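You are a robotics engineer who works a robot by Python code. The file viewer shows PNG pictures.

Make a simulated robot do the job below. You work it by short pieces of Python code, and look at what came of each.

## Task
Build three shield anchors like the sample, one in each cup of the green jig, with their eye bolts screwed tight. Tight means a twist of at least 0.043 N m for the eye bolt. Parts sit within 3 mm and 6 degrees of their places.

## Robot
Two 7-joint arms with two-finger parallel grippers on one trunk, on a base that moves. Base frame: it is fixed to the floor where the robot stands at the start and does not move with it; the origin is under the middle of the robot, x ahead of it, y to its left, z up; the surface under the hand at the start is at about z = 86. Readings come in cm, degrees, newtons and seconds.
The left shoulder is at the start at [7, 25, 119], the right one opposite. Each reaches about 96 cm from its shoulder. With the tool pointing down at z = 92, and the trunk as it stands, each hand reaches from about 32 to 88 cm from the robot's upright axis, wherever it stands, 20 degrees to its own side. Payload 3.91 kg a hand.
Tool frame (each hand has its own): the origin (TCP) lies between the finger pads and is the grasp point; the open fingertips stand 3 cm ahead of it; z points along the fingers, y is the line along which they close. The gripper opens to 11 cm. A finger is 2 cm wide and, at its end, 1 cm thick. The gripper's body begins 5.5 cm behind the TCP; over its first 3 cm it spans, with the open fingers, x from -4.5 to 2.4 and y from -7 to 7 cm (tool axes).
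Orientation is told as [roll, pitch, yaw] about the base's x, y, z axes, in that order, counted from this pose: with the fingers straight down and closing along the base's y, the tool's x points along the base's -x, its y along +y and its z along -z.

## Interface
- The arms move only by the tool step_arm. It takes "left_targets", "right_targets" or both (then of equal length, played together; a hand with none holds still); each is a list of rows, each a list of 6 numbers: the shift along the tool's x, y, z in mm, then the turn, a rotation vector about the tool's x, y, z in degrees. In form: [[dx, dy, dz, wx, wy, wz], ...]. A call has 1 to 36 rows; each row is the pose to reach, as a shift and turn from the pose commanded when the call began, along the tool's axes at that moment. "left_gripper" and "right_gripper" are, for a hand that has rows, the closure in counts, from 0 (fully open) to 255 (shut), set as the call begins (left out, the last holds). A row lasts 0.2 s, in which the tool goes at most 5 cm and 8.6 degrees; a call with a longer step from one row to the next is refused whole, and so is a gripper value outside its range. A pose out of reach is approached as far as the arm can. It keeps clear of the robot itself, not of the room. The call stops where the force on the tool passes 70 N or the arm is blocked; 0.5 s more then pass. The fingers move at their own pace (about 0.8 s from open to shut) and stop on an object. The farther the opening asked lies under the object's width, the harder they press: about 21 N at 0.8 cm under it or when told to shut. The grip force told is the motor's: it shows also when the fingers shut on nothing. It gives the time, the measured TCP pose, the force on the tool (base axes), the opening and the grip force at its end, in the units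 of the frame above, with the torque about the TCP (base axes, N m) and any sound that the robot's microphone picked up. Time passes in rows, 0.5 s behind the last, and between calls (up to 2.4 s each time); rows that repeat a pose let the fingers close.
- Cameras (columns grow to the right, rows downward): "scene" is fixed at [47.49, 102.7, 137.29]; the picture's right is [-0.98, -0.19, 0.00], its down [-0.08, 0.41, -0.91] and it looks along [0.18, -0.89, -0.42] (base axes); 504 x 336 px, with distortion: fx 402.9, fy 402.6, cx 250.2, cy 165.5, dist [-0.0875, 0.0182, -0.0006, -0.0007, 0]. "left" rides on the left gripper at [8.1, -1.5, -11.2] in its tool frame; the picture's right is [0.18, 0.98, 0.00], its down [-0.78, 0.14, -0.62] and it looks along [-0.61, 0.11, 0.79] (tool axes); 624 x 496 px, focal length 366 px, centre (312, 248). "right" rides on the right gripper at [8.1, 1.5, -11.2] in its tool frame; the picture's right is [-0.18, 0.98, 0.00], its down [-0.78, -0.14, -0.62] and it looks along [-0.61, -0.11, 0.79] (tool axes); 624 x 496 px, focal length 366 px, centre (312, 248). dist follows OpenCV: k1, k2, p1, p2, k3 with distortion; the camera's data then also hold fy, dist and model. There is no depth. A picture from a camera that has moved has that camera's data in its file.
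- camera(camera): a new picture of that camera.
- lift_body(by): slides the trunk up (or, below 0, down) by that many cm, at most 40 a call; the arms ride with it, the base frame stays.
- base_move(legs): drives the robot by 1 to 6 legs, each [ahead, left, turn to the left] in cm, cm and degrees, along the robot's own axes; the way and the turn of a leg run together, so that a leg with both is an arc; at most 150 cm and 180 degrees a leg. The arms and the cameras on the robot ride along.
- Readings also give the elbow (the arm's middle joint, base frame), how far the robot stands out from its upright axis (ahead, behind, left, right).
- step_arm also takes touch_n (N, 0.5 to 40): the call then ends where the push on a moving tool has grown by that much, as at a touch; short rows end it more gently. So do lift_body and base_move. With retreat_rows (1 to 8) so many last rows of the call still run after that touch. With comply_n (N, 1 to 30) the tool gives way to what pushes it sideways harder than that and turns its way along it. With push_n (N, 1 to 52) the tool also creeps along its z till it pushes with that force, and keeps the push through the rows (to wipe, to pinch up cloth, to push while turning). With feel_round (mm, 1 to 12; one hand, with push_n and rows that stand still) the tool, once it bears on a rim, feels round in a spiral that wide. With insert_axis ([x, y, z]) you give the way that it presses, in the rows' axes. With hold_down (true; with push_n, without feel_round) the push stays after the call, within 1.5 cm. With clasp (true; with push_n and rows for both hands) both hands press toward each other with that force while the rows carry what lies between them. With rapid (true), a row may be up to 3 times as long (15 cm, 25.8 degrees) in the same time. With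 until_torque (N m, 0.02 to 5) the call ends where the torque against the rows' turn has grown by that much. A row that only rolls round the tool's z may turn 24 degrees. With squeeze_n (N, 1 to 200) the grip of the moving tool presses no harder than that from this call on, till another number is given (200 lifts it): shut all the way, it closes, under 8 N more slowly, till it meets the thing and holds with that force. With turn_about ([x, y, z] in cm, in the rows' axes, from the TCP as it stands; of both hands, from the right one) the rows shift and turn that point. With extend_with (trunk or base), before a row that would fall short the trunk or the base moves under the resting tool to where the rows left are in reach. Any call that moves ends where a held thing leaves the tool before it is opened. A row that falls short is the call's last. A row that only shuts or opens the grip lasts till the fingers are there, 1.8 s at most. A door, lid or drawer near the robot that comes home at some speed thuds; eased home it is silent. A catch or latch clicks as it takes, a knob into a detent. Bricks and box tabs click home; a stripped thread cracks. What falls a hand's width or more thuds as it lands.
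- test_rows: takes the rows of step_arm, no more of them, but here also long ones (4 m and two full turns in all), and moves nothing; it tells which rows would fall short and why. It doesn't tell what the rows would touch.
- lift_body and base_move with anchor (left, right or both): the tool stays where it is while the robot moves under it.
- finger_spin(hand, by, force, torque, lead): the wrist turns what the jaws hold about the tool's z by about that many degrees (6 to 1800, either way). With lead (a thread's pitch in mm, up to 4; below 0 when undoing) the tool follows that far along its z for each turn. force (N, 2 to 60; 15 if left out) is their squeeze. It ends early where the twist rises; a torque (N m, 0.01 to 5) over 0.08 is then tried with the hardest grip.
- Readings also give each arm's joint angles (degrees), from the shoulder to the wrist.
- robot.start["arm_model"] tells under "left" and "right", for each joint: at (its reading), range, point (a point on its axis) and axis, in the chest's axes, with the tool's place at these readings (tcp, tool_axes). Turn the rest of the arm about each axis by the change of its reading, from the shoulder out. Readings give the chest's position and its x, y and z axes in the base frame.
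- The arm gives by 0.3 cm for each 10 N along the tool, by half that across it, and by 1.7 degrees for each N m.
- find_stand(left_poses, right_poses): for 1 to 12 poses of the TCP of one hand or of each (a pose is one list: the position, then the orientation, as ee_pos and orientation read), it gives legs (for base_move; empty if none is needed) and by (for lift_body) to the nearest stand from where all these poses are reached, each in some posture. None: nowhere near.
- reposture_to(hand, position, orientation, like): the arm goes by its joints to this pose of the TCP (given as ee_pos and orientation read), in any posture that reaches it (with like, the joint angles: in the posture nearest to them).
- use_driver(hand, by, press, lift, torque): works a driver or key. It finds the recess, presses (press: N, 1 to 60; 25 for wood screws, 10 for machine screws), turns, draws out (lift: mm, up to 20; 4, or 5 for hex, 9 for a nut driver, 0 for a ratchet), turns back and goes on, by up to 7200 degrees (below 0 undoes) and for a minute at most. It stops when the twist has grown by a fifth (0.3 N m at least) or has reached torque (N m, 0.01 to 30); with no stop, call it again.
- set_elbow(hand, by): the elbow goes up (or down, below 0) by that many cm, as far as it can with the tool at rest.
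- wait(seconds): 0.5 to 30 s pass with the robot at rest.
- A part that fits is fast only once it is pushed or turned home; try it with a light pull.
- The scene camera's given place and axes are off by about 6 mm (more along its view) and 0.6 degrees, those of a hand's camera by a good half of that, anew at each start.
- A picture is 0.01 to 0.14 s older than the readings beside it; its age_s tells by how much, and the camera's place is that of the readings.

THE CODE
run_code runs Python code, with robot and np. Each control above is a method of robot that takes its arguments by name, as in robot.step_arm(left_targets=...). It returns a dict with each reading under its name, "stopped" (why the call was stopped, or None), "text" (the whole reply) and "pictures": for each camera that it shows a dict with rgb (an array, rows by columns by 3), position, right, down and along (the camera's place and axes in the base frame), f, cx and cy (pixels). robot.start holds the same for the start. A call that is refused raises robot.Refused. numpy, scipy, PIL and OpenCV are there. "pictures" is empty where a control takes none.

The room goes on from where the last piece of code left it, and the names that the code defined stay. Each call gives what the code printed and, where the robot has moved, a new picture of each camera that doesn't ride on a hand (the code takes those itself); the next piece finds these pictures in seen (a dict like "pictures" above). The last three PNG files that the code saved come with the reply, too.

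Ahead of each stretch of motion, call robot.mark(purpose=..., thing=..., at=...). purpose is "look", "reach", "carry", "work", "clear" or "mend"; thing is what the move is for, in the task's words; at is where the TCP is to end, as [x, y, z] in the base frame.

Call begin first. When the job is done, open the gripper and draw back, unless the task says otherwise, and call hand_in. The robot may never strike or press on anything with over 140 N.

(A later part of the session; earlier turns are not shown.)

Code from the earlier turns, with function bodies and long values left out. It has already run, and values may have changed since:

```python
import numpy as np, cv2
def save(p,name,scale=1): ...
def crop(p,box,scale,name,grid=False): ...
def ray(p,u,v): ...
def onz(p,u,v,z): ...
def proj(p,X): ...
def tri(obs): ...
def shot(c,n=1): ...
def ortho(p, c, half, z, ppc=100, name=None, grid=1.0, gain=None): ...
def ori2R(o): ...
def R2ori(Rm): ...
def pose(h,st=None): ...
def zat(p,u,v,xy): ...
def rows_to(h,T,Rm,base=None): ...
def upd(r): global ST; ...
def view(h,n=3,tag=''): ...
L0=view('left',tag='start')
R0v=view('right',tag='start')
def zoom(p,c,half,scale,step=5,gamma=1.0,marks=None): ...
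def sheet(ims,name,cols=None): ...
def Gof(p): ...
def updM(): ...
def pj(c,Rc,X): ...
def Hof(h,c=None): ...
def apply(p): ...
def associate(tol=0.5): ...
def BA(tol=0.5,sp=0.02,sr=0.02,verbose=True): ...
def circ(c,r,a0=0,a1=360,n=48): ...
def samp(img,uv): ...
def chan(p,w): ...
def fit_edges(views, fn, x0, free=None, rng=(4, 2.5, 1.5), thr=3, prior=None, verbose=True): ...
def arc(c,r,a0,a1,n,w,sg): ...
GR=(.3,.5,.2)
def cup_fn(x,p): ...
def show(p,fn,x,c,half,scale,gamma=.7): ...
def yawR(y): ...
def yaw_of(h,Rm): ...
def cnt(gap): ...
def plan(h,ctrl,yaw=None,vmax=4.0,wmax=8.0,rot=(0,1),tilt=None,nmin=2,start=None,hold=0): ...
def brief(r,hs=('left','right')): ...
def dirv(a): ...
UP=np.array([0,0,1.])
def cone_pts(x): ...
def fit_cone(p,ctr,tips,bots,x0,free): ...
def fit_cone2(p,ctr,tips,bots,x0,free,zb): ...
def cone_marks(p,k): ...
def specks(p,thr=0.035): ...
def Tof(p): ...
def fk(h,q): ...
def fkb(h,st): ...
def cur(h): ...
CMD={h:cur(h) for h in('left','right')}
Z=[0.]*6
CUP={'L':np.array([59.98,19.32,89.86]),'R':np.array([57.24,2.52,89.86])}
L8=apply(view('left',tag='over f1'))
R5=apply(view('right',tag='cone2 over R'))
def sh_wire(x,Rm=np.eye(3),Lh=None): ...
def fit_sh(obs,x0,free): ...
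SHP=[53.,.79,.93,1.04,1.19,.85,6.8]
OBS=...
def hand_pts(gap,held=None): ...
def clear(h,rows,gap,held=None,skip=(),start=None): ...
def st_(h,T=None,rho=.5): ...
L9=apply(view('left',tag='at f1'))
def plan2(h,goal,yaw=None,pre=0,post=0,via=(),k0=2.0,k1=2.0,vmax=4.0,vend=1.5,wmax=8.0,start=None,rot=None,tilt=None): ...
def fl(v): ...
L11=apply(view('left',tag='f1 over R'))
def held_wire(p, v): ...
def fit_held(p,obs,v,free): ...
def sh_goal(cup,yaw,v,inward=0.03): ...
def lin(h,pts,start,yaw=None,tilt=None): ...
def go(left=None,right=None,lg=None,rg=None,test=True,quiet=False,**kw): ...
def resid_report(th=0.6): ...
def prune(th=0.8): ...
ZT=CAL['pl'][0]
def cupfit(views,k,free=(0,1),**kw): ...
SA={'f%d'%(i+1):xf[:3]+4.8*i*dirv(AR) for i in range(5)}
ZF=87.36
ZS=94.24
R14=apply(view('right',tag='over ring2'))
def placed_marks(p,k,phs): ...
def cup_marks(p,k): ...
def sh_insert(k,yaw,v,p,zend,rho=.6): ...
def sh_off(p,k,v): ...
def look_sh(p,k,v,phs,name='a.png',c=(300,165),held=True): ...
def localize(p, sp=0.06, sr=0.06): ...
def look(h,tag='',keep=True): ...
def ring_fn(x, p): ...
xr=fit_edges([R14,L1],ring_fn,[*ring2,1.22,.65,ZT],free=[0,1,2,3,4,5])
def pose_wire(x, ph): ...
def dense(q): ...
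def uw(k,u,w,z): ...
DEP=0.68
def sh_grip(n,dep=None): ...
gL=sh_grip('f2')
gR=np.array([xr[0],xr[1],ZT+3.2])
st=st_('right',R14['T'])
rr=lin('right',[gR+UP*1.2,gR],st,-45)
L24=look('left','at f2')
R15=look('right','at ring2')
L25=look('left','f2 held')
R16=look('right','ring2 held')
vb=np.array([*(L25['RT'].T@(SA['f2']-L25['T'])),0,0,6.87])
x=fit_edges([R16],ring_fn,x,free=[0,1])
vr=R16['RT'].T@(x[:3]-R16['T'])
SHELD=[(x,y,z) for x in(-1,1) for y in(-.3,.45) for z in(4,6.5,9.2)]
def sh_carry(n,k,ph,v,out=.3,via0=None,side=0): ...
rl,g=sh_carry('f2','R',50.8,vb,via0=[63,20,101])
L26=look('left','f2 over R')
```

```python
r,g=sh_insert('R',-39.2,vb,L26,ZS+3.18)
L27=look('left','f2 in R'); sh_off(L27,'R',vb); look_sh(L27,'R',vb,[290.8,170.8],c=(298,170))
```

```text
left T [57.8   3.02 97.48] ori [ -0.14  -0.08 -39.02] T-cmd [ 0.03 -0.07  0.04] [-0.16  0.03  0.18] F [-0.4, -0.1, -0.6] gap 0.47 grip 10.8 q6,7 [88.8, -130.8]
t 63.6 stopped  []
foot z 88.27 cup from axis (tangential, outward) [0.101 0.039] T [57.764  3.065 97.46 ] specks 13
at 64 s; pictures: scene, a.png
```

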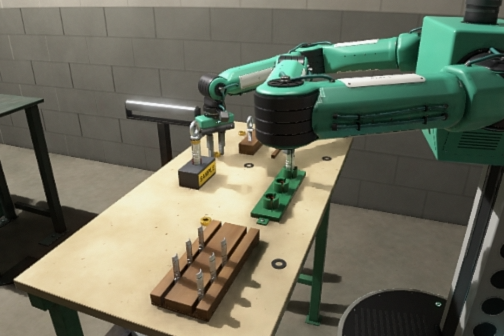

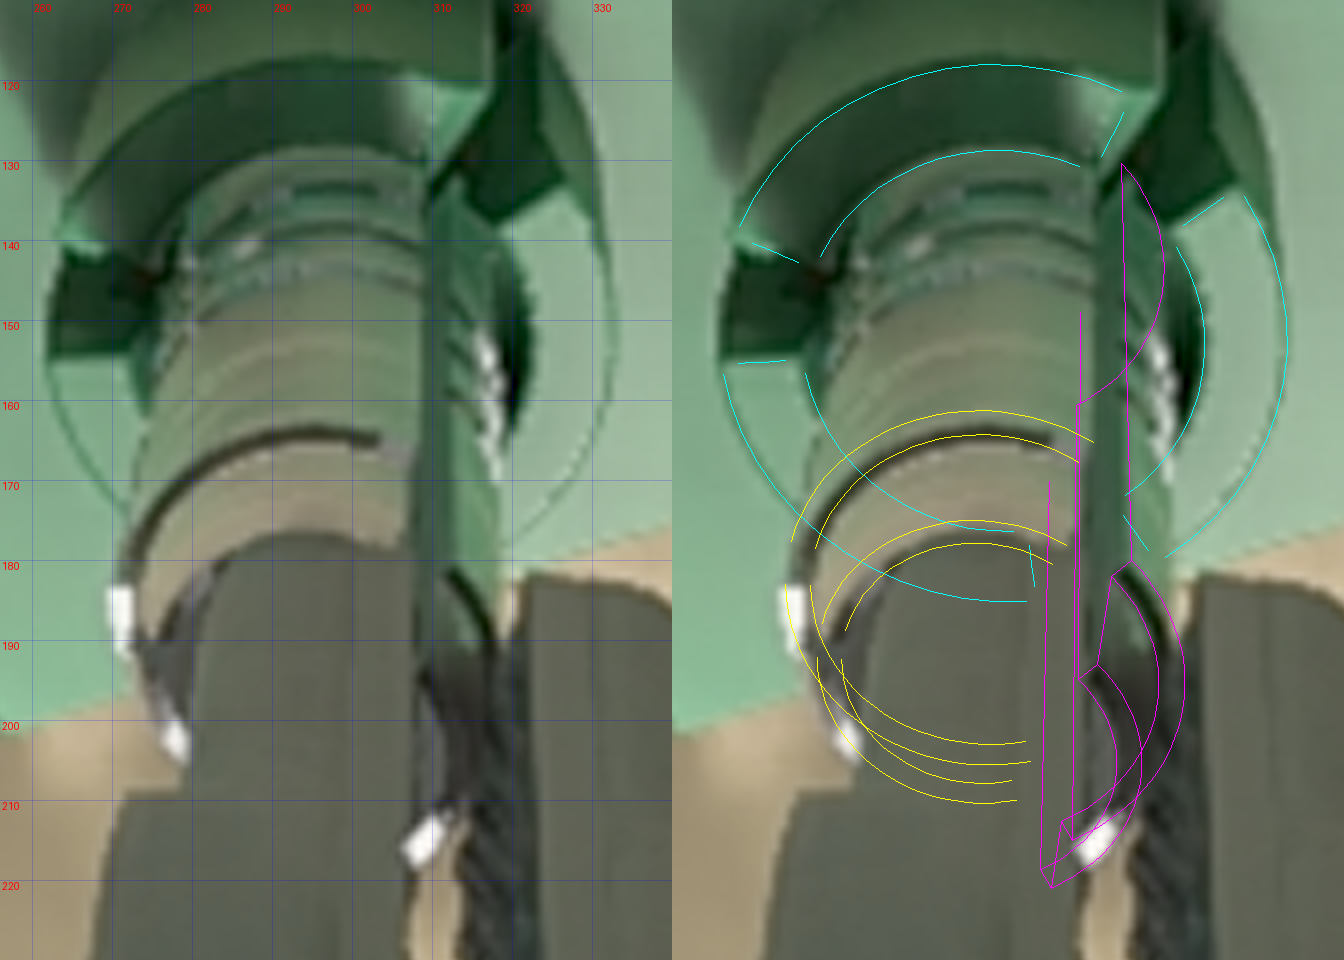

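```python
robot.mark(purpose='clear',thing='shield',at=fl(CMD['left'][0]))
r=go([Z],lg=0.95)
L28=look('left','f2 released'); look_sh(L28,'R',vb,[290.8,170.8,50.8],c=(298,170),held=False)
```

```text
left T [57.78  3.08 97.44] ori [  0.06  -0.05 -39.08] T-cmd [-0. -0. -0.] [ 0.04 -0.08  0.1 ] F [-0.3, 0.3, 0.0] gap 1.2 grip 0.1 q6,7 [88.8, -130.8]
t 64.7 stopped  []
at 65 s; pictures: scene, a.png
```

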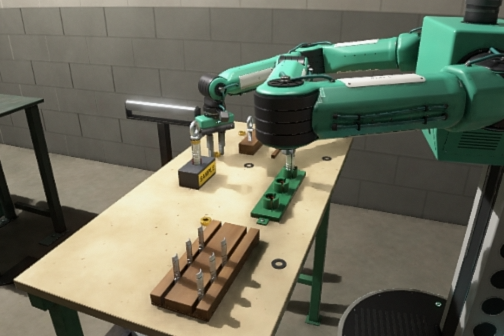

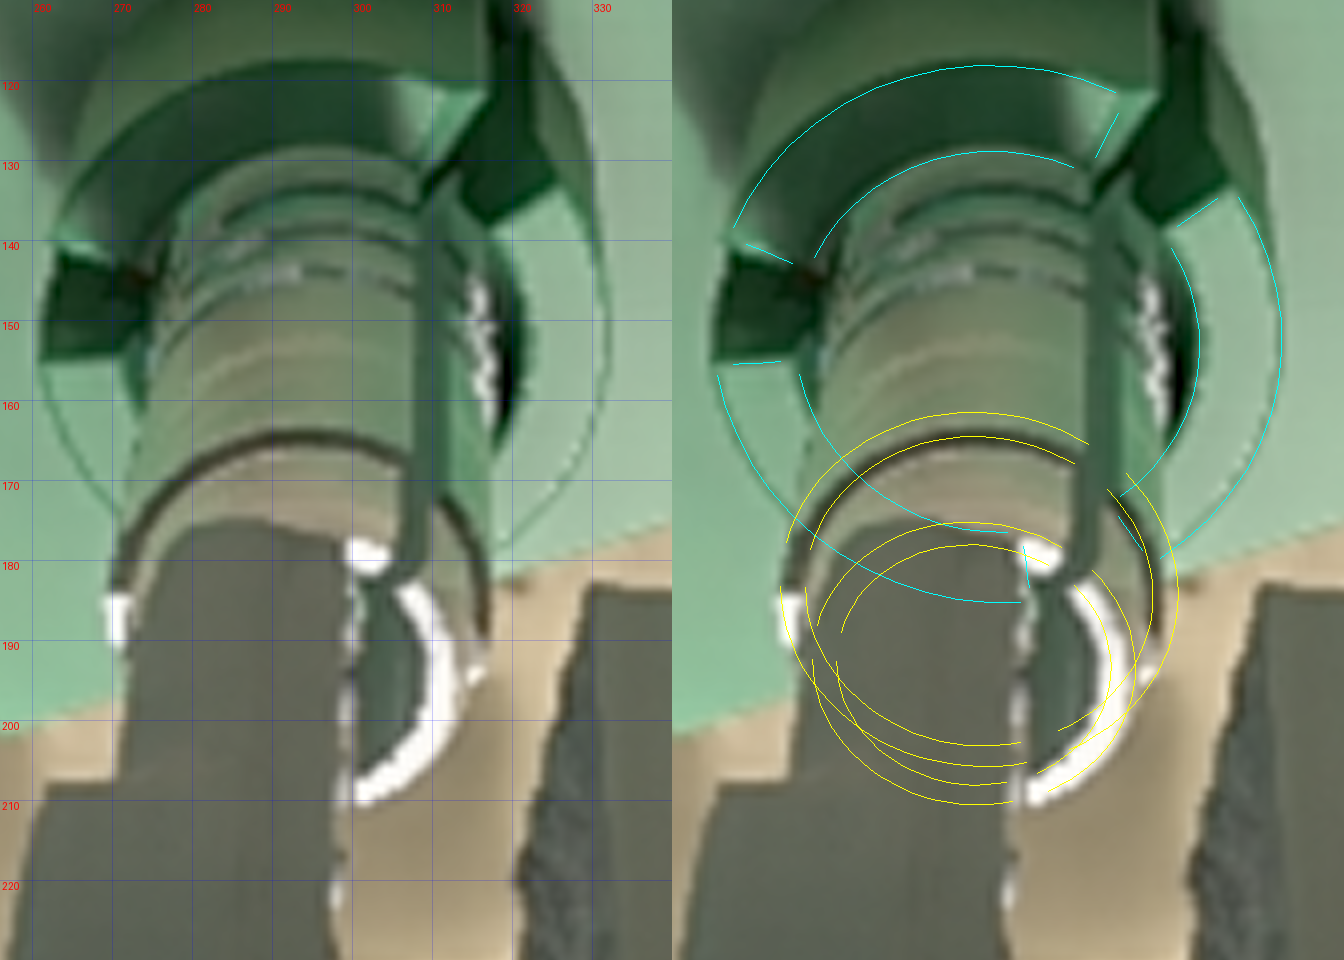

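```python
gL=sh_grip('b2')
rl=plan2('left',gL,yaw=80.8,pre=.8,post=1.6,k0=1.5,k1=1.5,vend=1.0); assert clear('left',rl,2.0,skip=('b2','inR'))>1
vr=np.array([-.04,-.015,2.2]); RHELD=[(x,y,3.25) for x in(-1.25,1.25) for y in(-1.25,1.25)]
gR=CUP['R']*[1,1,0]-yawR(-45)@[vr[0],vr[1],0]+UP*(ZS+.5+3.23)
rr=plan2('right',gR,yaw=-45,pre=1.5,post=1.0,k0=10,k1=2.5,vmax=3); print(len(rl),len(rr)); assert clear('right',rr,2.5,RHELD,skip=('inR',))>1
robot.mark(purpose='carry',thing='yellow cap',at=fl(gR))
r=go(rl,[Z]*max(0,len(rl)-len(rr))+rr,lg=2.0)
L29=look('left','at b2'); R17=look('right','ring2 over R')
print('shield in tool',L29['RT'].T@(SA['b2']-L29['T']),L29['nm'])
def ring_marks(p,v):
    c=p['T']+p['RT']@v; return [proj(p,circ(c,1.245)),proj(p,circ(c,.70)),proj(p,circ(c-UP*1.03,1.245))]
print('cup in tool',R17['RT'].T@(CUP['R']*[1,1,0]+UP*ZS-R17['T']),R17['nm'],R17['d'])
sheet([zoom(R17,(310,180),(48,65),7,gamma=.7,step=10),zoom(R17,(310,180),(48,65),7,gamma=.7,step=0,marks=ring_marks(R17,vr)+cup_marks(R17,'R')+placed_marks(R17,'R',[50.8,170.8,290.8]))],'a.png')
zoom(L29,(310,180),(30,45),8,gamma=.8,marks=[proj(L29,w) for w in sh_wire([*SA['b2'],170.8,*SHP])]).save('b.png')
```

```text
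left clear [('f3', 2.8), ('b3', 3.0), ('srack22', 4.4)]
19 13
right clear [('bolt1', 2.7), ('cupR', 4.8), ('brack0', 5.1)]
left T [70.55 39.94 95.88] ori [-0.24  0.13 80.6 ] T-cmd [ 0.04 -0.01  0.07] [-0.17 -0.22 -0.2 ] F [0.2, -1.0, 0.0] gap 1.97 grip 0.1 q6,7 [86.6, -65.3]
right T [57.1   2.59 97.85] ori [ -0.2    0.04 -45.14] T-cmd [-0.16  0.08 -0.12] [-0.11  0.17 -0.14] F [0.1, -0.2, 0.4] gap 2.52 grip 8.9 q6,7 [94.4, -43.4]
t 69.7 stopped  []
shield in tool [-0.037 -0.668  2.403] 12
cup in tool [-0.2    0.116  3.652] 9 [-0.035 -0.054  0.041  0.004  0.011  0.037]
at 70 s; pictures: scene, a.png, b.png
```

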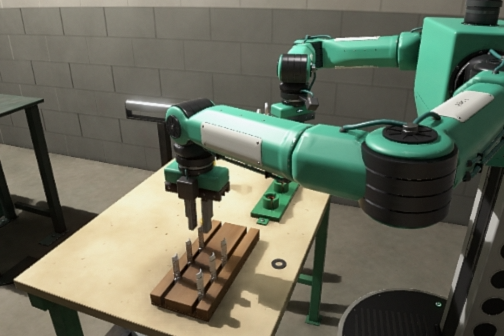

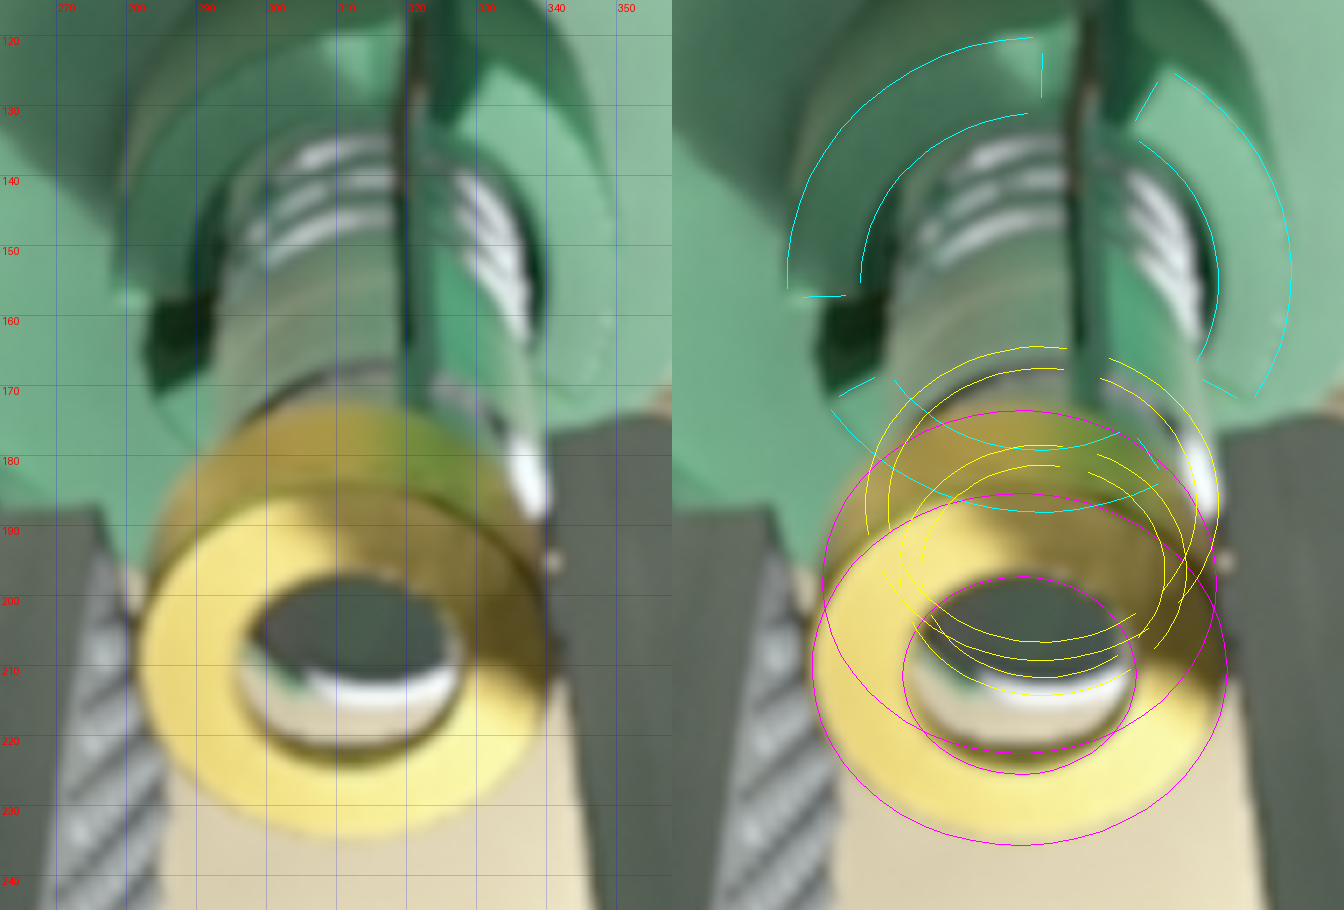

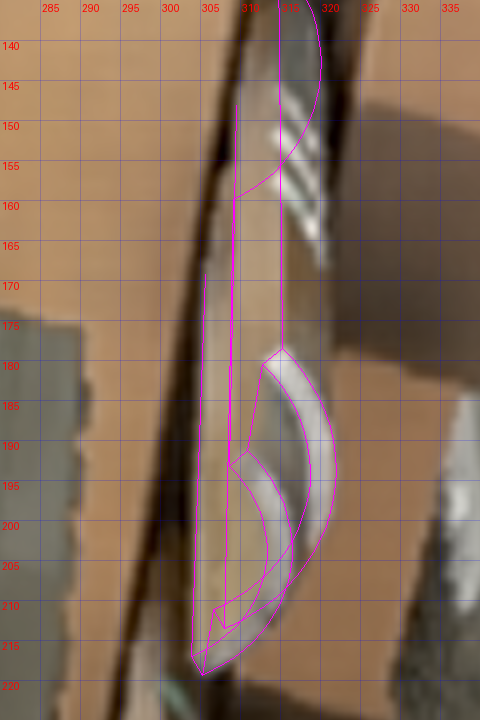

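```python
vr=np.array([0.0,-.015,2.22])
g=CUP['R']*[1,1,0]+0.05*dirv(-45)-yawR(-45)@[vr[0],vr[1],0]+UP*96.4
st=st_('right',R17['T'],.55); mid=g.copy(); mid[2]=st[0][2]-.1
robot.mark(purpose='carry',thing='yellow cap',at=fl(g))
r=go(right=lin('right',np.linspace(mid,g,7),st,-45),touch_n=4)
R18=look('right','ring2 on R')
print('T',R18['T'],'cup in tool',R18['RT'].T@(CUP['R']*[1,1,0]+UP*ZS-R18['T']),R18['nm'])
sheet([zoom(R18,(310,190),(48,60),7,gamma=.7,step=10),zoom(R18,(310,190),(48,60),7,gamma=.7,step=0,marks=ring_marks(R18,vr)+cup_marks(R18,'R'))],'a.png')
```

```text
right T [57.59  2.33 96.71] ori [ -0.22  -0.03 -45.16] T-cmd [ 0.18 -0.11  0.29] [-0.18  0.13 -0.16] F [0.0, 0.2, -0.5] gap 2.52 grip 8.5 q6,7 [93.6, -44.1]
t 71.7 stopped stopped in row 7 (right hand): the force on the tool changed by as much as was asked; the  []
T [57.438  2.374 96.72 ] cup in tool [ 0.184 -0.041  2.48 ] 9
at 72 s; pictures: scene, a.png
```

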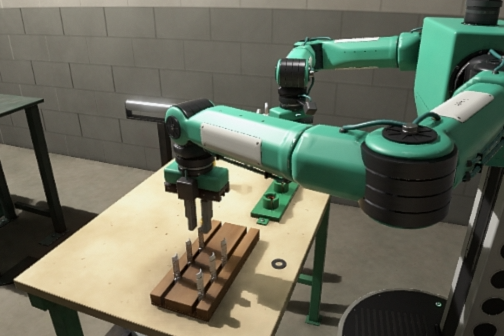

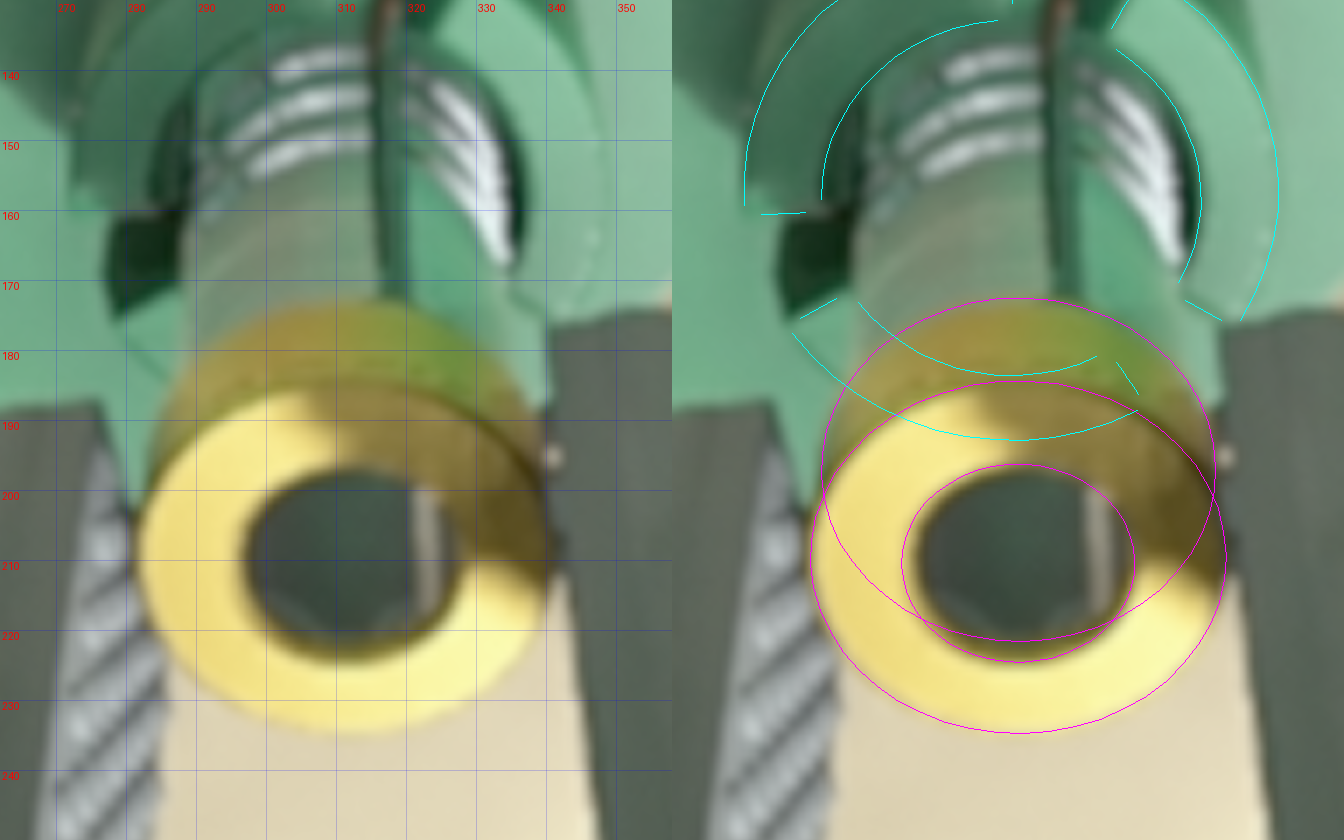

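```python
robot.mark(purpose='clear',thing='yellow cap',at=fl(CMD['right'][0]))
r=go([[0,0.7,0.6,0,0,0]],[Z],lg=0,rg=4.2,squeeze_n=10)
L30=look('left','b2 held'); R19=look('right','ring2 released')
vb=np.array([*(L30['RT'].T@(SA['b2']-L30['T'])),0,0,6.87]); print(vb)
x=fit_edges([R19],ring_fn,[*CUP['R'][:2],94.42,1.245,.703,93.39],free=[0,1]); print(x[:3]-CUP['R'])
sheet([zoom(L30,(310,175),(25,50),8,gamma=.8,step=0,marks=[proj(L30,w) for w in held_wire(L30,vb)]),zoom(R19,(310,185),(45,55),7,gamma=.7,step=0,marks=[proj(R19,a[0]) for a in ring_fn(x,R19)])],'a.png')
def washer_fn(x,p):
    return [arc(x[:3],x[3],0,360,40,GR,1),arc(x[:3],x[4],0,360,24,GR,-1)]
w1=fit_edges([L0,R5],washer_fn,[70.2,-4.7,ZT+.2,1.5,.7]); w2=fit_edges([R0v,R5,L11],washer_fn,[47.5,-14.2,ZT+.2,1.5,.7]); w3=fit_edges([L0,L8,L9],washer_fn,[55.3,38.8,ZT+.2,1.5,.7])
sheet([show(R5,washer_fn,w1,w1[:3],28,9),show(L11,washer_fn,w2,w2[:3],22,11),show(L9,washer_fn,w3,w3[:3],28,9)],'b.png')
```

```text
left T [70.49 39.93 95.71] ori [-0.11  0.31 80.62] T-cmd [ 0.04 -0.02 -0.05] [-0.3  -0.03 -0.15] F [0.6, 0.4, 1.6] gap 0.48 grip 12.6 q6,7 [86.6, -65.4]
right T [57.61  2.3  96.73] ori [ -0.3   -0.04 -45.15] T-cmd [ 0.16 -0.11  0.02] [-0.22  0.17 -0.13] F [0.0, 0.6, 0.4] gap 4.24 grip 0.1 q6,7 [93.7, -44.2]
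t 72.6 stopped  []
[-0.041 -0.727  2.274  0.     0.     6.87 ]
fit [57.429  2.359 94.42   1.245  0.703 93.39 ] n 65 med 0.13
[ 0.157 -0.109  4.559]
fit [70.298 -4.705 86.006  1.527  0.634] n 128 med 0.16
fit [ 47.622 -14.217  85.978   1.52    0.634] n 192 med 0.2
fit [55.206 38.934 85.989  1.523  0.647] n 192 med 0.19
at 73 s; pictures: scene, a.png, b.png
```

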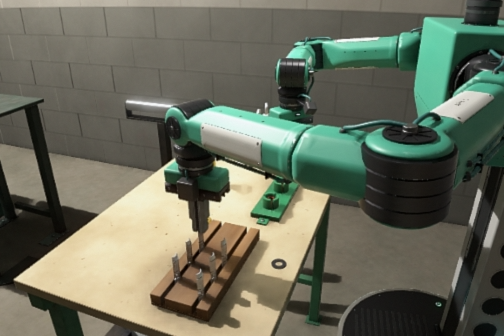

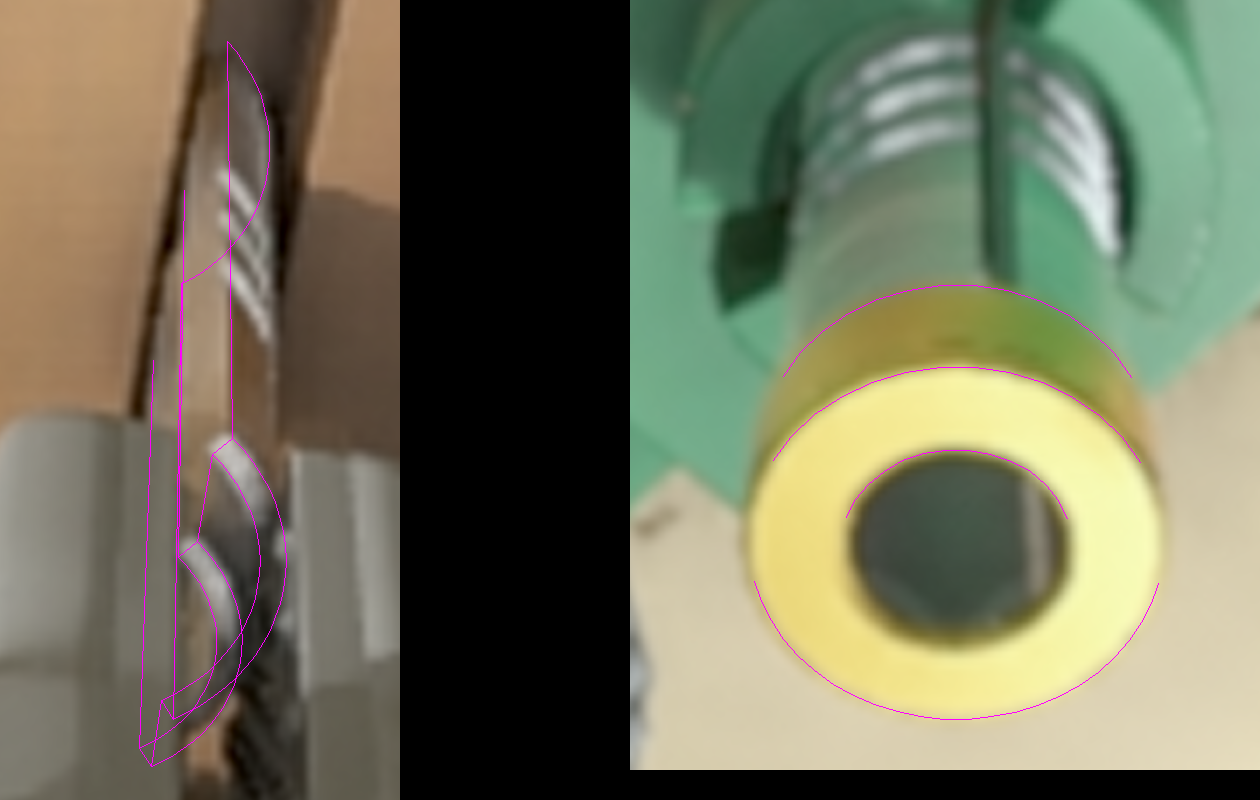

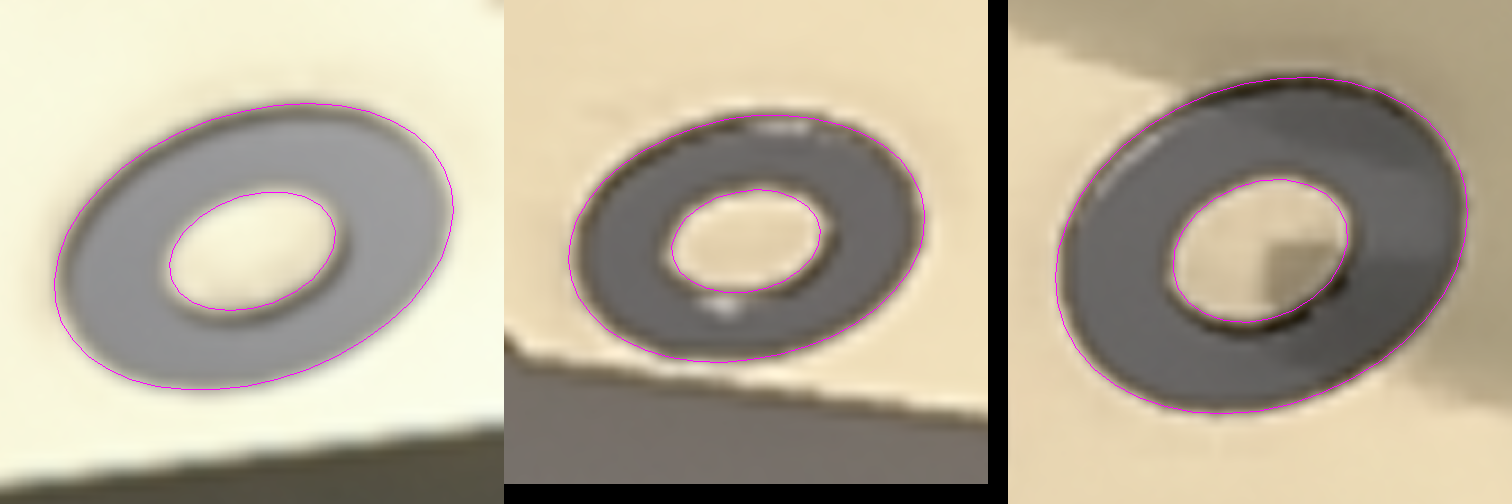

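```python
vb[1]=-.75; vb[3]=.4
OBS['inR']=(*CUP['R'][:2],1.45,94.6); ringR=x[:3].copy()
def st_(h,T=None,rho=0.):
    t,Rm=CMD[h]; return (t if T is None else t+rho*(T-t)),Rm
def sh_insert(k,yaw,v,p,zend,rho=0.05):
    g=sh_goal(CUP[k],yaw,v,inward=0.01); g[2]=zend
    st=st_('left',p['T'],rho); mid=g.copy(); mid[2]=st[0][2]-.15
    robot.mark(purpose='carry',thing='shield',at=fl(g)); n=int(np.ceil((mid[2]-g[2])/.42))+1
    r=go(lin('left',np.linspace(mid,g,n),st,yaw),touch_n=2.5); return r,g
yaw=200.8; g=sh_goal(CUP['M'],yaw,vb); g[2]=90.35+vb[2]+vb[5]
rl=plan2('left',g,yaw=yaw,pre=2.4,post=0.8,k0=3.5,k1=2,vend=1.0); OBS.pop('b2'); assert clear('left',rl,.5,SHELD,skip=('srack',))>.3
gR=np.array([w2[0],w2[1],ZT+4.5])
rr=plan2('right',gR,yaw=-45,pre=1.6,post=1,k0=1.5,k1=5,vmax=3); assert clear('right',rr,4.2,skip=('inR',))>1
print(len(rl),len(rr))
robot.mark(purpose='carry',thing='shield',at=fl(g))
r=go(rl,rr)
L31=look('left','b2 over M'); sh_off(L31,'M',vb); look_sh(L31,'M',vb,[],c=(298,150))
R20=look('right','over w2'); x=fit_edges([R20],washer_fn,w2,free=[0,1,3,4]); print('washer in tool',R20['RT'].T@(x[:3]-R20['T']),R20['nm'])
zoom(R20,(310,175),(60,50),6,step=0,marks=[proj(R20,a[0]) for a in washer_fn(x,R20)]).save('b.png')
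```

```text
left clear [('cupM', 0.4), ('cupL', 2.3), ('b3', 2.8)]
right clear [('cupR', 4.2), ('cupM', 5.5), ('cupL', 12.8)]
19 10
left T [58.85 10.22 99.56] ori [   0.05    0.2  -159.5 ] T-cmd [-0.1   0.05  0.07] [ 0.02 -0.2  -0.3 ] F [-0.8, 0.3, -0.5] gap 0.48 grip 10.7 q6,7 [90.5, 101.9]
right T [ 47.66 -14.22  90.49] ori [ -0.05   0.11 -45.13] T-cmd [0.04 0.   0.1 ] [ 0.04  0.11 -0.13] F [0.3, 0.1, -0.6] gap 4.24 grip 0.1 q6,7 [89.8, -43.6]
t 77.6 stopped  []
foot z 90.39 cup from axis (tangential, outward) [-0.038  0.083] T [58.924 10.219 99.531] specks 16
fit [ 47.617 -14.239  85.978   1.536   0.644] n 54 med 0.18
washer in tool [-0.035 -0.089  4.505] 7
at 78 s; pictures: scene, a.png, b.png
```

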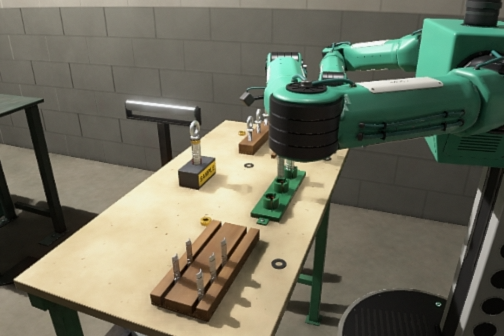

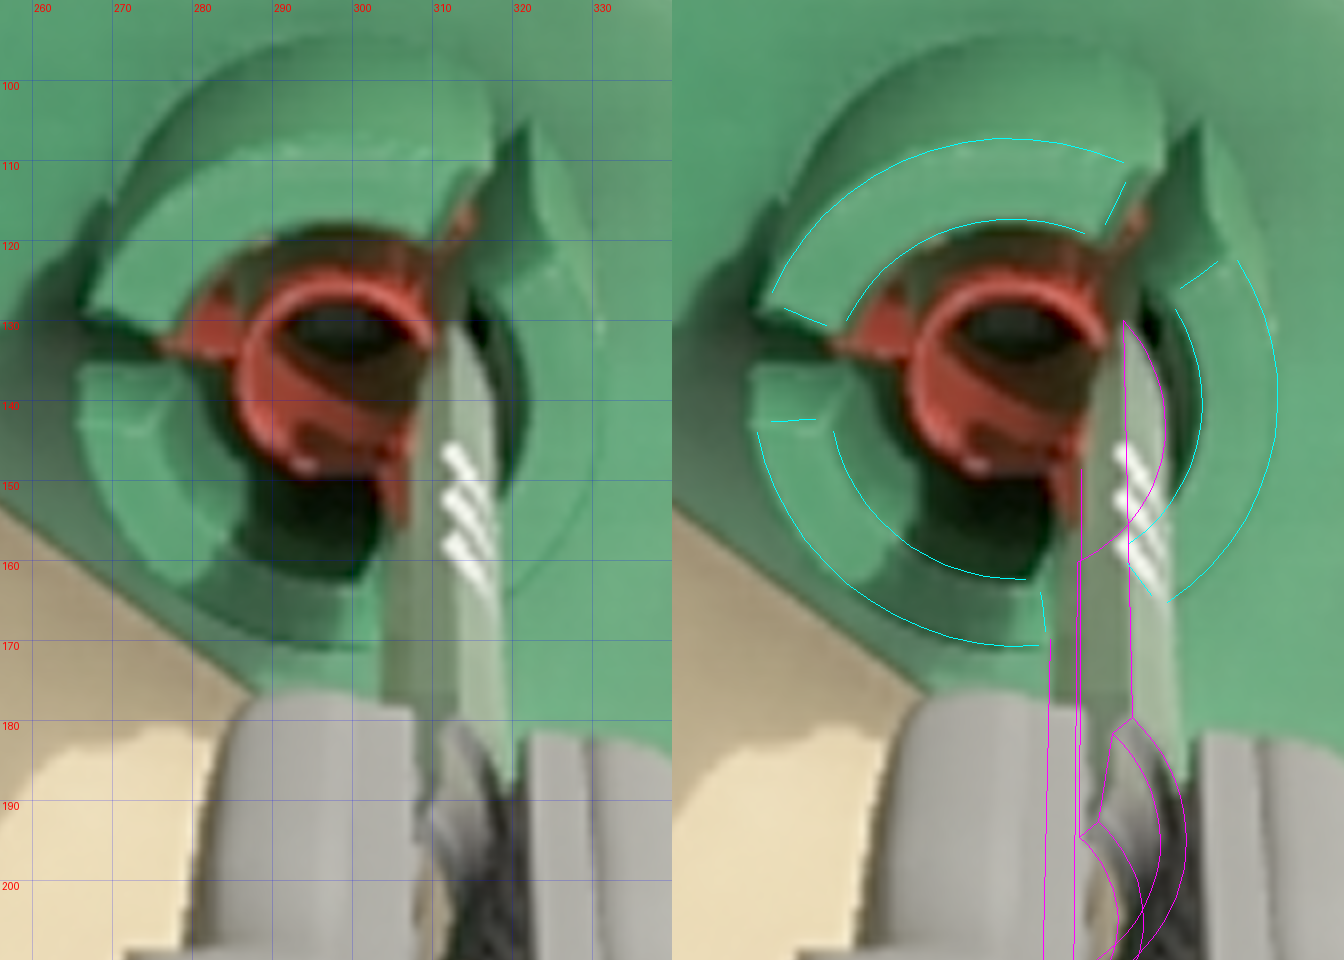

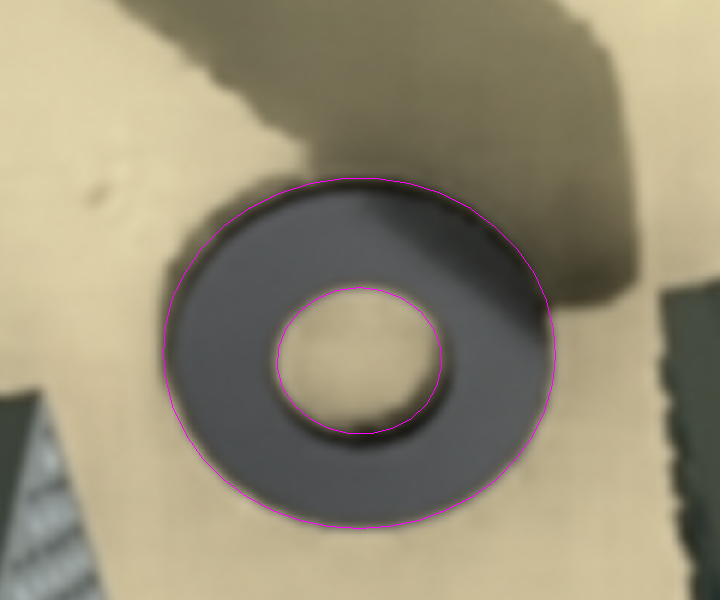

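```python
r,g=sh_insert('M',200.8,vb,L31,ZF+vb[2]+vb[5]-.02)
L32=look('left','b2 in M'); sh_off(L32,'M',vb)
assert L32['T'][2]<g[2]+.4
robot.mark(purpose='clear',thing='shield',at=fl(CMD['left'][0]))
r=go([Z],lg=1.6)
L33=look('left','b2 released'); look_sh(L33,'M',vb,[290.8],c=(298,170),held=False)
g=np.array([x[0],x[1],ZT+2.75]); st=st_('right',R20['T'],.1); mid=g+UP*1.0
robot.mark(purpose='reach',thing='washer',at=fl(g))
r=go(right=lin('right',np.linspace(mid,g,5),st,-45),touch_n=2.5)
R21=look('right','at w2'); print(R21['T'],'washer in tool',R21['RT'].T@(x[:3]-R21['T']))
zoom(R21,(310,185),(60,50),6,step=0,marks=[proj(R21,a[0]) for a in washer_fn(x,R21)]).save('b.png')
```

```text
left T [58.9  10.11 96.68] ori [   0.05    0.19 -159.55] T-cmd [-0.06 -0.03  0.2 ] [ 0.02 -0.19 -0.35] F [0.0, 0.9, -0.5] gap 0.48 grip 10.9 q6,7 [88.6, 101.8]
t 80.0 stopped stopped in row 8 (left hand): the force on the tool changed by as much as was asked; the c []
foot z 87.39 cup from axis (tangential, outward) [-0.052  0.041] T [58.956 10.18  96.536] specks 13
left T [58.9  10.07 96.69] ori [   0.04    0.17 -159.55] T-cmd [-0.04 -0.07  0.01] [ 0.02 -0.14 -0.31] F [0.4, -0.2, 0.7] gap 1.57 grip 0.1 q6,7 [88.7, 101.8]
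t 80.6 stopped  []
right T [ 47.63 -14.24  89.03] ori [  0.02  -0.01 -45.06] T-cmd [0.02 0.01 0.4 ] [ 0.01 -0.02 -0.06] F [0.9, 0.4, 0.5] gap 4.24 grip 0.1 q6,7 [88.9, -44.0]
t 82.5 stopped stopped in row 5 (right hand): the force on the tool changed by as much as was asked; the  []
[ 47.645 -14.226  89.005] washer in tool [ 0.01  -0.029  3.027]
at 82 s; pictures: scene, a.png, b.png
```

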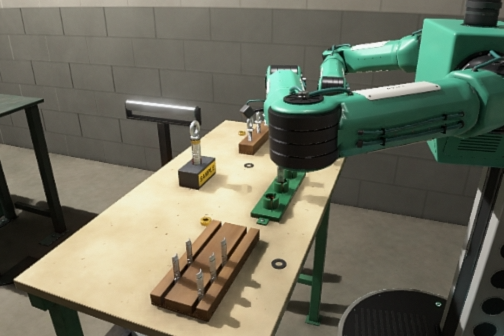

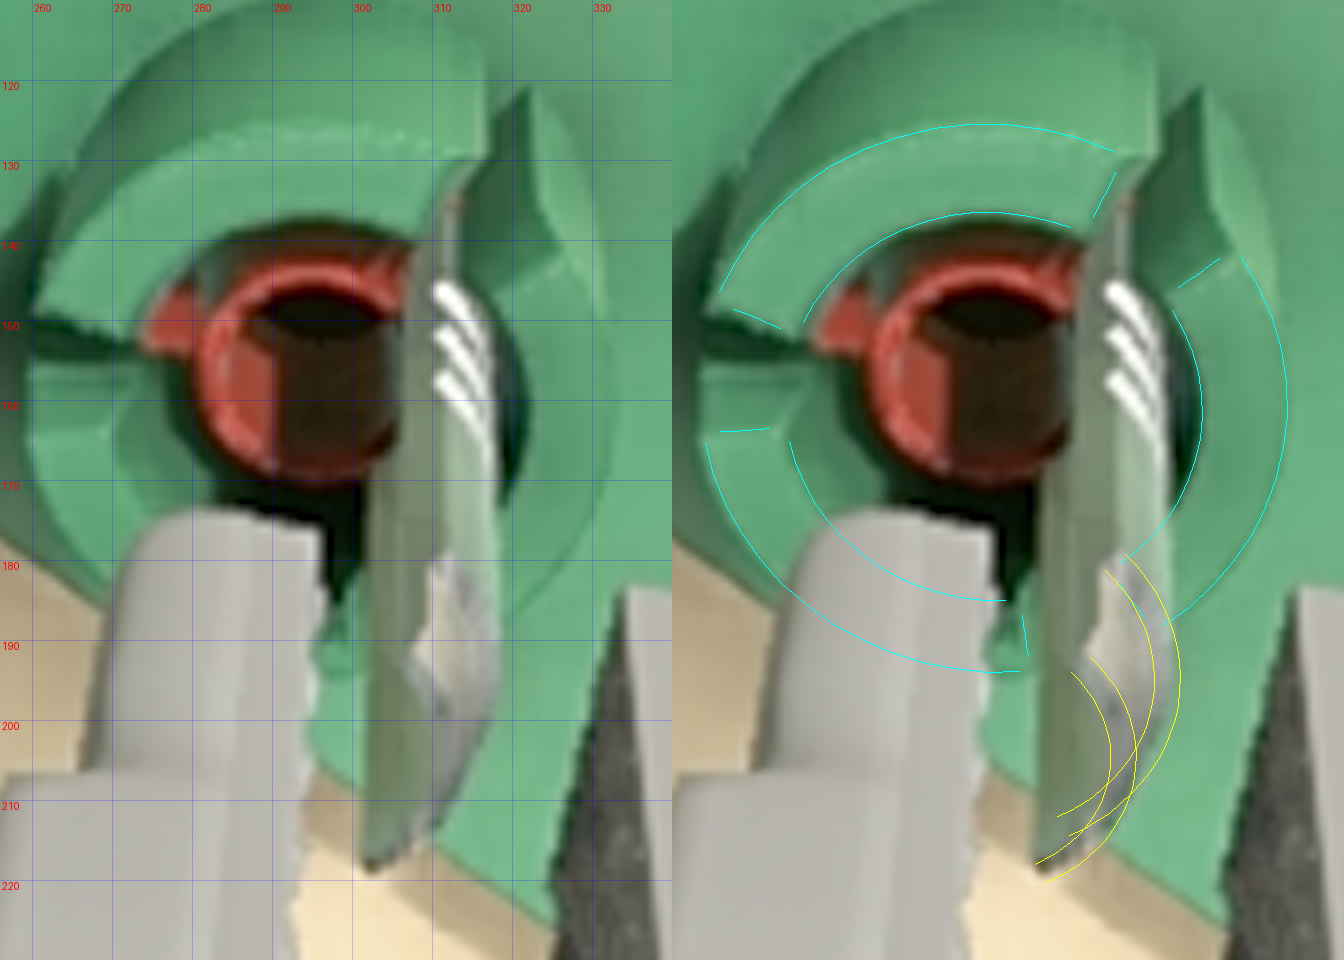

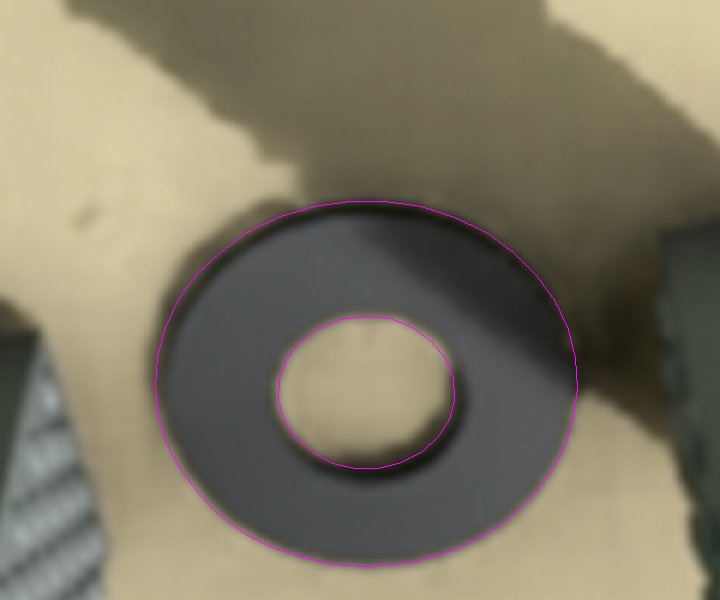

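```python
robot.mark(purpose='reach',thing='washer',at=fl(CMD['right'][0]))
r=go(right=[Z],push_n=2,hold_down=True)
r=go(right=[Z],rg=0,squeeze_n=10,push_n=2)
R22=look('right','w2 held'); x=fit_edges([R22],washer_fn,x,free=[0,1]); vw=R22['RT'].T@(x[:3]-R22['T']); print(R22['T'],'washer in tool',vw)
zoom(R22,(310,190),(60,50),6,step=0,marks=[proj(R22,a[0]) for a in washer_fn(x,R22)]).save('b.png')
```

```text
right T [ 47.63 -14.22  89.02] ori [ -0.06  -0.08 -45.13] T-cmd [ 0.01  0.02 -0.01] [-0.1  -0.01 -0.12] F [0.4, -1.9, 1.9] gap 4.21 grip 0.0 q6,7 [88.9, -44.0]
t 82.8 stopped  []
right T [ 47.63 -14.19  89.03] ori [ -0.06  -0.06 -45.17] T-cmd [0.01 0.05 0.01] [-0.07  0.   -0.15] F [0.5, -0.5, 2.2] gap 2.89 grip 9.5 q6,7 [88.9, -43.9]
t 84.4 stopped  []
fit [ 47.572 -14.125  85.978   1.536   0.644] n 51 med 0.13
[ 47.652 -14.161  89.013] washer in tool [ 0.085 -0.028  3.034]
at 84 s; pictures: scene, b.png
```

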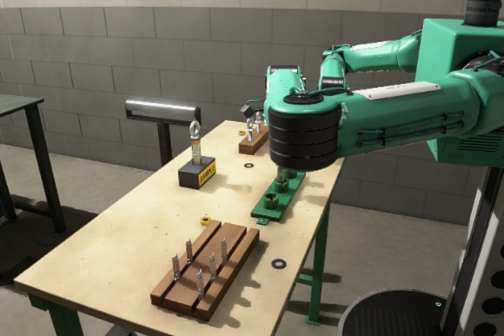

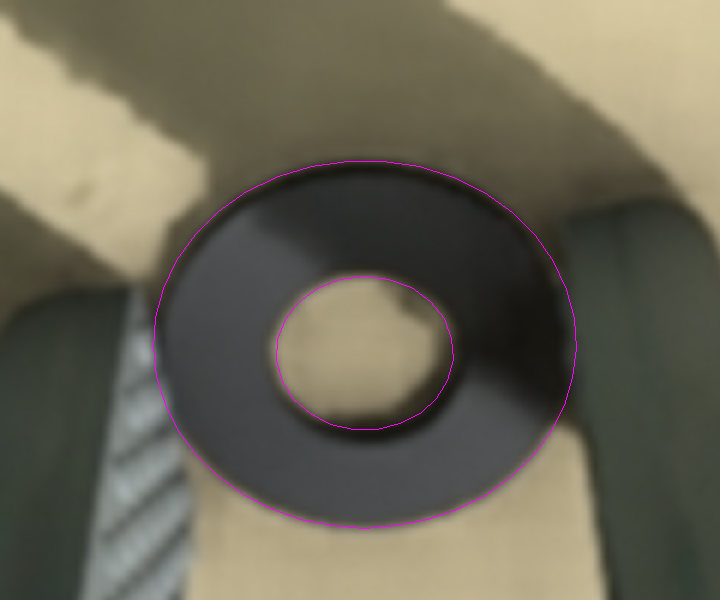

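```python
OBS['inM']=(*CUP['M'][:2],1.2,94.3)
def sh_grip(n,dep=.68): return SA[n]+0.80*dirv(170.8)+UP*(3-dep)
gL=sh_grip('f3')
rl=plan2('left',gL,yaw=80.8,pre=1.6,post=1.6,k0=1.5,k1=1.5,vend=1.0); assert clear('left',rl,2.0,skip=('f3','inM'))>1
WHELD=[(x_,y_,3.15) for x_ in(-1.5,1.5) for y_ in(-1.5,1.5)]
ZR=94.45
tw=CUP['R']+0.7*(ringR-CUP['R']); gR=tw*[1,1,0]-yawR(-45)@[vw[0],vw[1],0]+UP*(ZR+.5+3.12)
rr=plan2('right',gR,yaw=-45,pre=1.5,post=.8,k0=11,k1=2.5,vmax=3); print(len(rl),len(rr)); assert clear('right',rr,2.9,WHELD)>.3
robot.mark(purpose='carry',thing='washer',at=fl(gR))
r=go(rl,[Z]*max(0,len(rl)-len(rr))+rr,lg=2.0)
L34=look('left','at f3'); R23=look('right','w2 over R')
print('shield in tool',L34['RT'].T@(SA['f3']-L34['T']),L34['nm'])
def wash_marks(p,v):
    c=p['T']+p['RT']@v; return [proj(p,circ(c,1.52)),proj(p,circ(c,.65))]
def ringw_marks(p,c): return [(proj(p,q),(255,255,0,255)) for q in(circ(c,1.245),circ(c,.7),circ(c-UP*1.03,1.245))]
print('ring in tool',R23['RT'].T@(ringR-R23['T']),R23['nm'],R23['d'])
sheet([zoom(R23,(310,180),(48,60),7,gamma=.7,step=10),zoom(R23,(310,180),(48,60),7,gamma=.7,step=0,marks=wash_marks(R23,vw)+cup_marks(R23,'R')+ringw_marks(R23,ringR))],'a.png')
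zoom(L34,(310,180),(30,45),8,gamma=.8,marks=[proj(L34,w) for w in sh_wire([*SA['f3'],170.8,*SHP])]).save('b.png')
```

```text
left clear [('b3', 2.8), ('f4', 2.9), ('inR', 3.8)]
19 11
right clear [('inR', 0.5), ('inM', 4.9), ('cupR', 5.0)]
left T [65.06 43.18 95.85] ori [-0.04  0.01 80.72] T-cmd [ 0.12 -0.11  0.05] [-0.02 -0.04 -0.08] F [0.2, 0.0, -0.1] gap 1.98 grip 0.0 q6,7 [86.7, -65.6]
right T [57.34  2.32 98.08] ori [ -0.15   0.03 -45.16] T-cmd [-0.12 -0.03  0.01] [-0.09  0.13 -0.16] F [-0.7, -0.1, -0.2] gap 2.89 grip 8.9 q6,7 [95.2, -44.0]
t 89.4 stopped  []
shield in tool [-0.113 -0.733  2.346] 7
ring in tool [-0.038  0.057  3.65 ] 8 [ 0.031  0.029 -0.013  0.011  0.006  0.034]
at 89 s; pictures: scene, a.png, b.png
```

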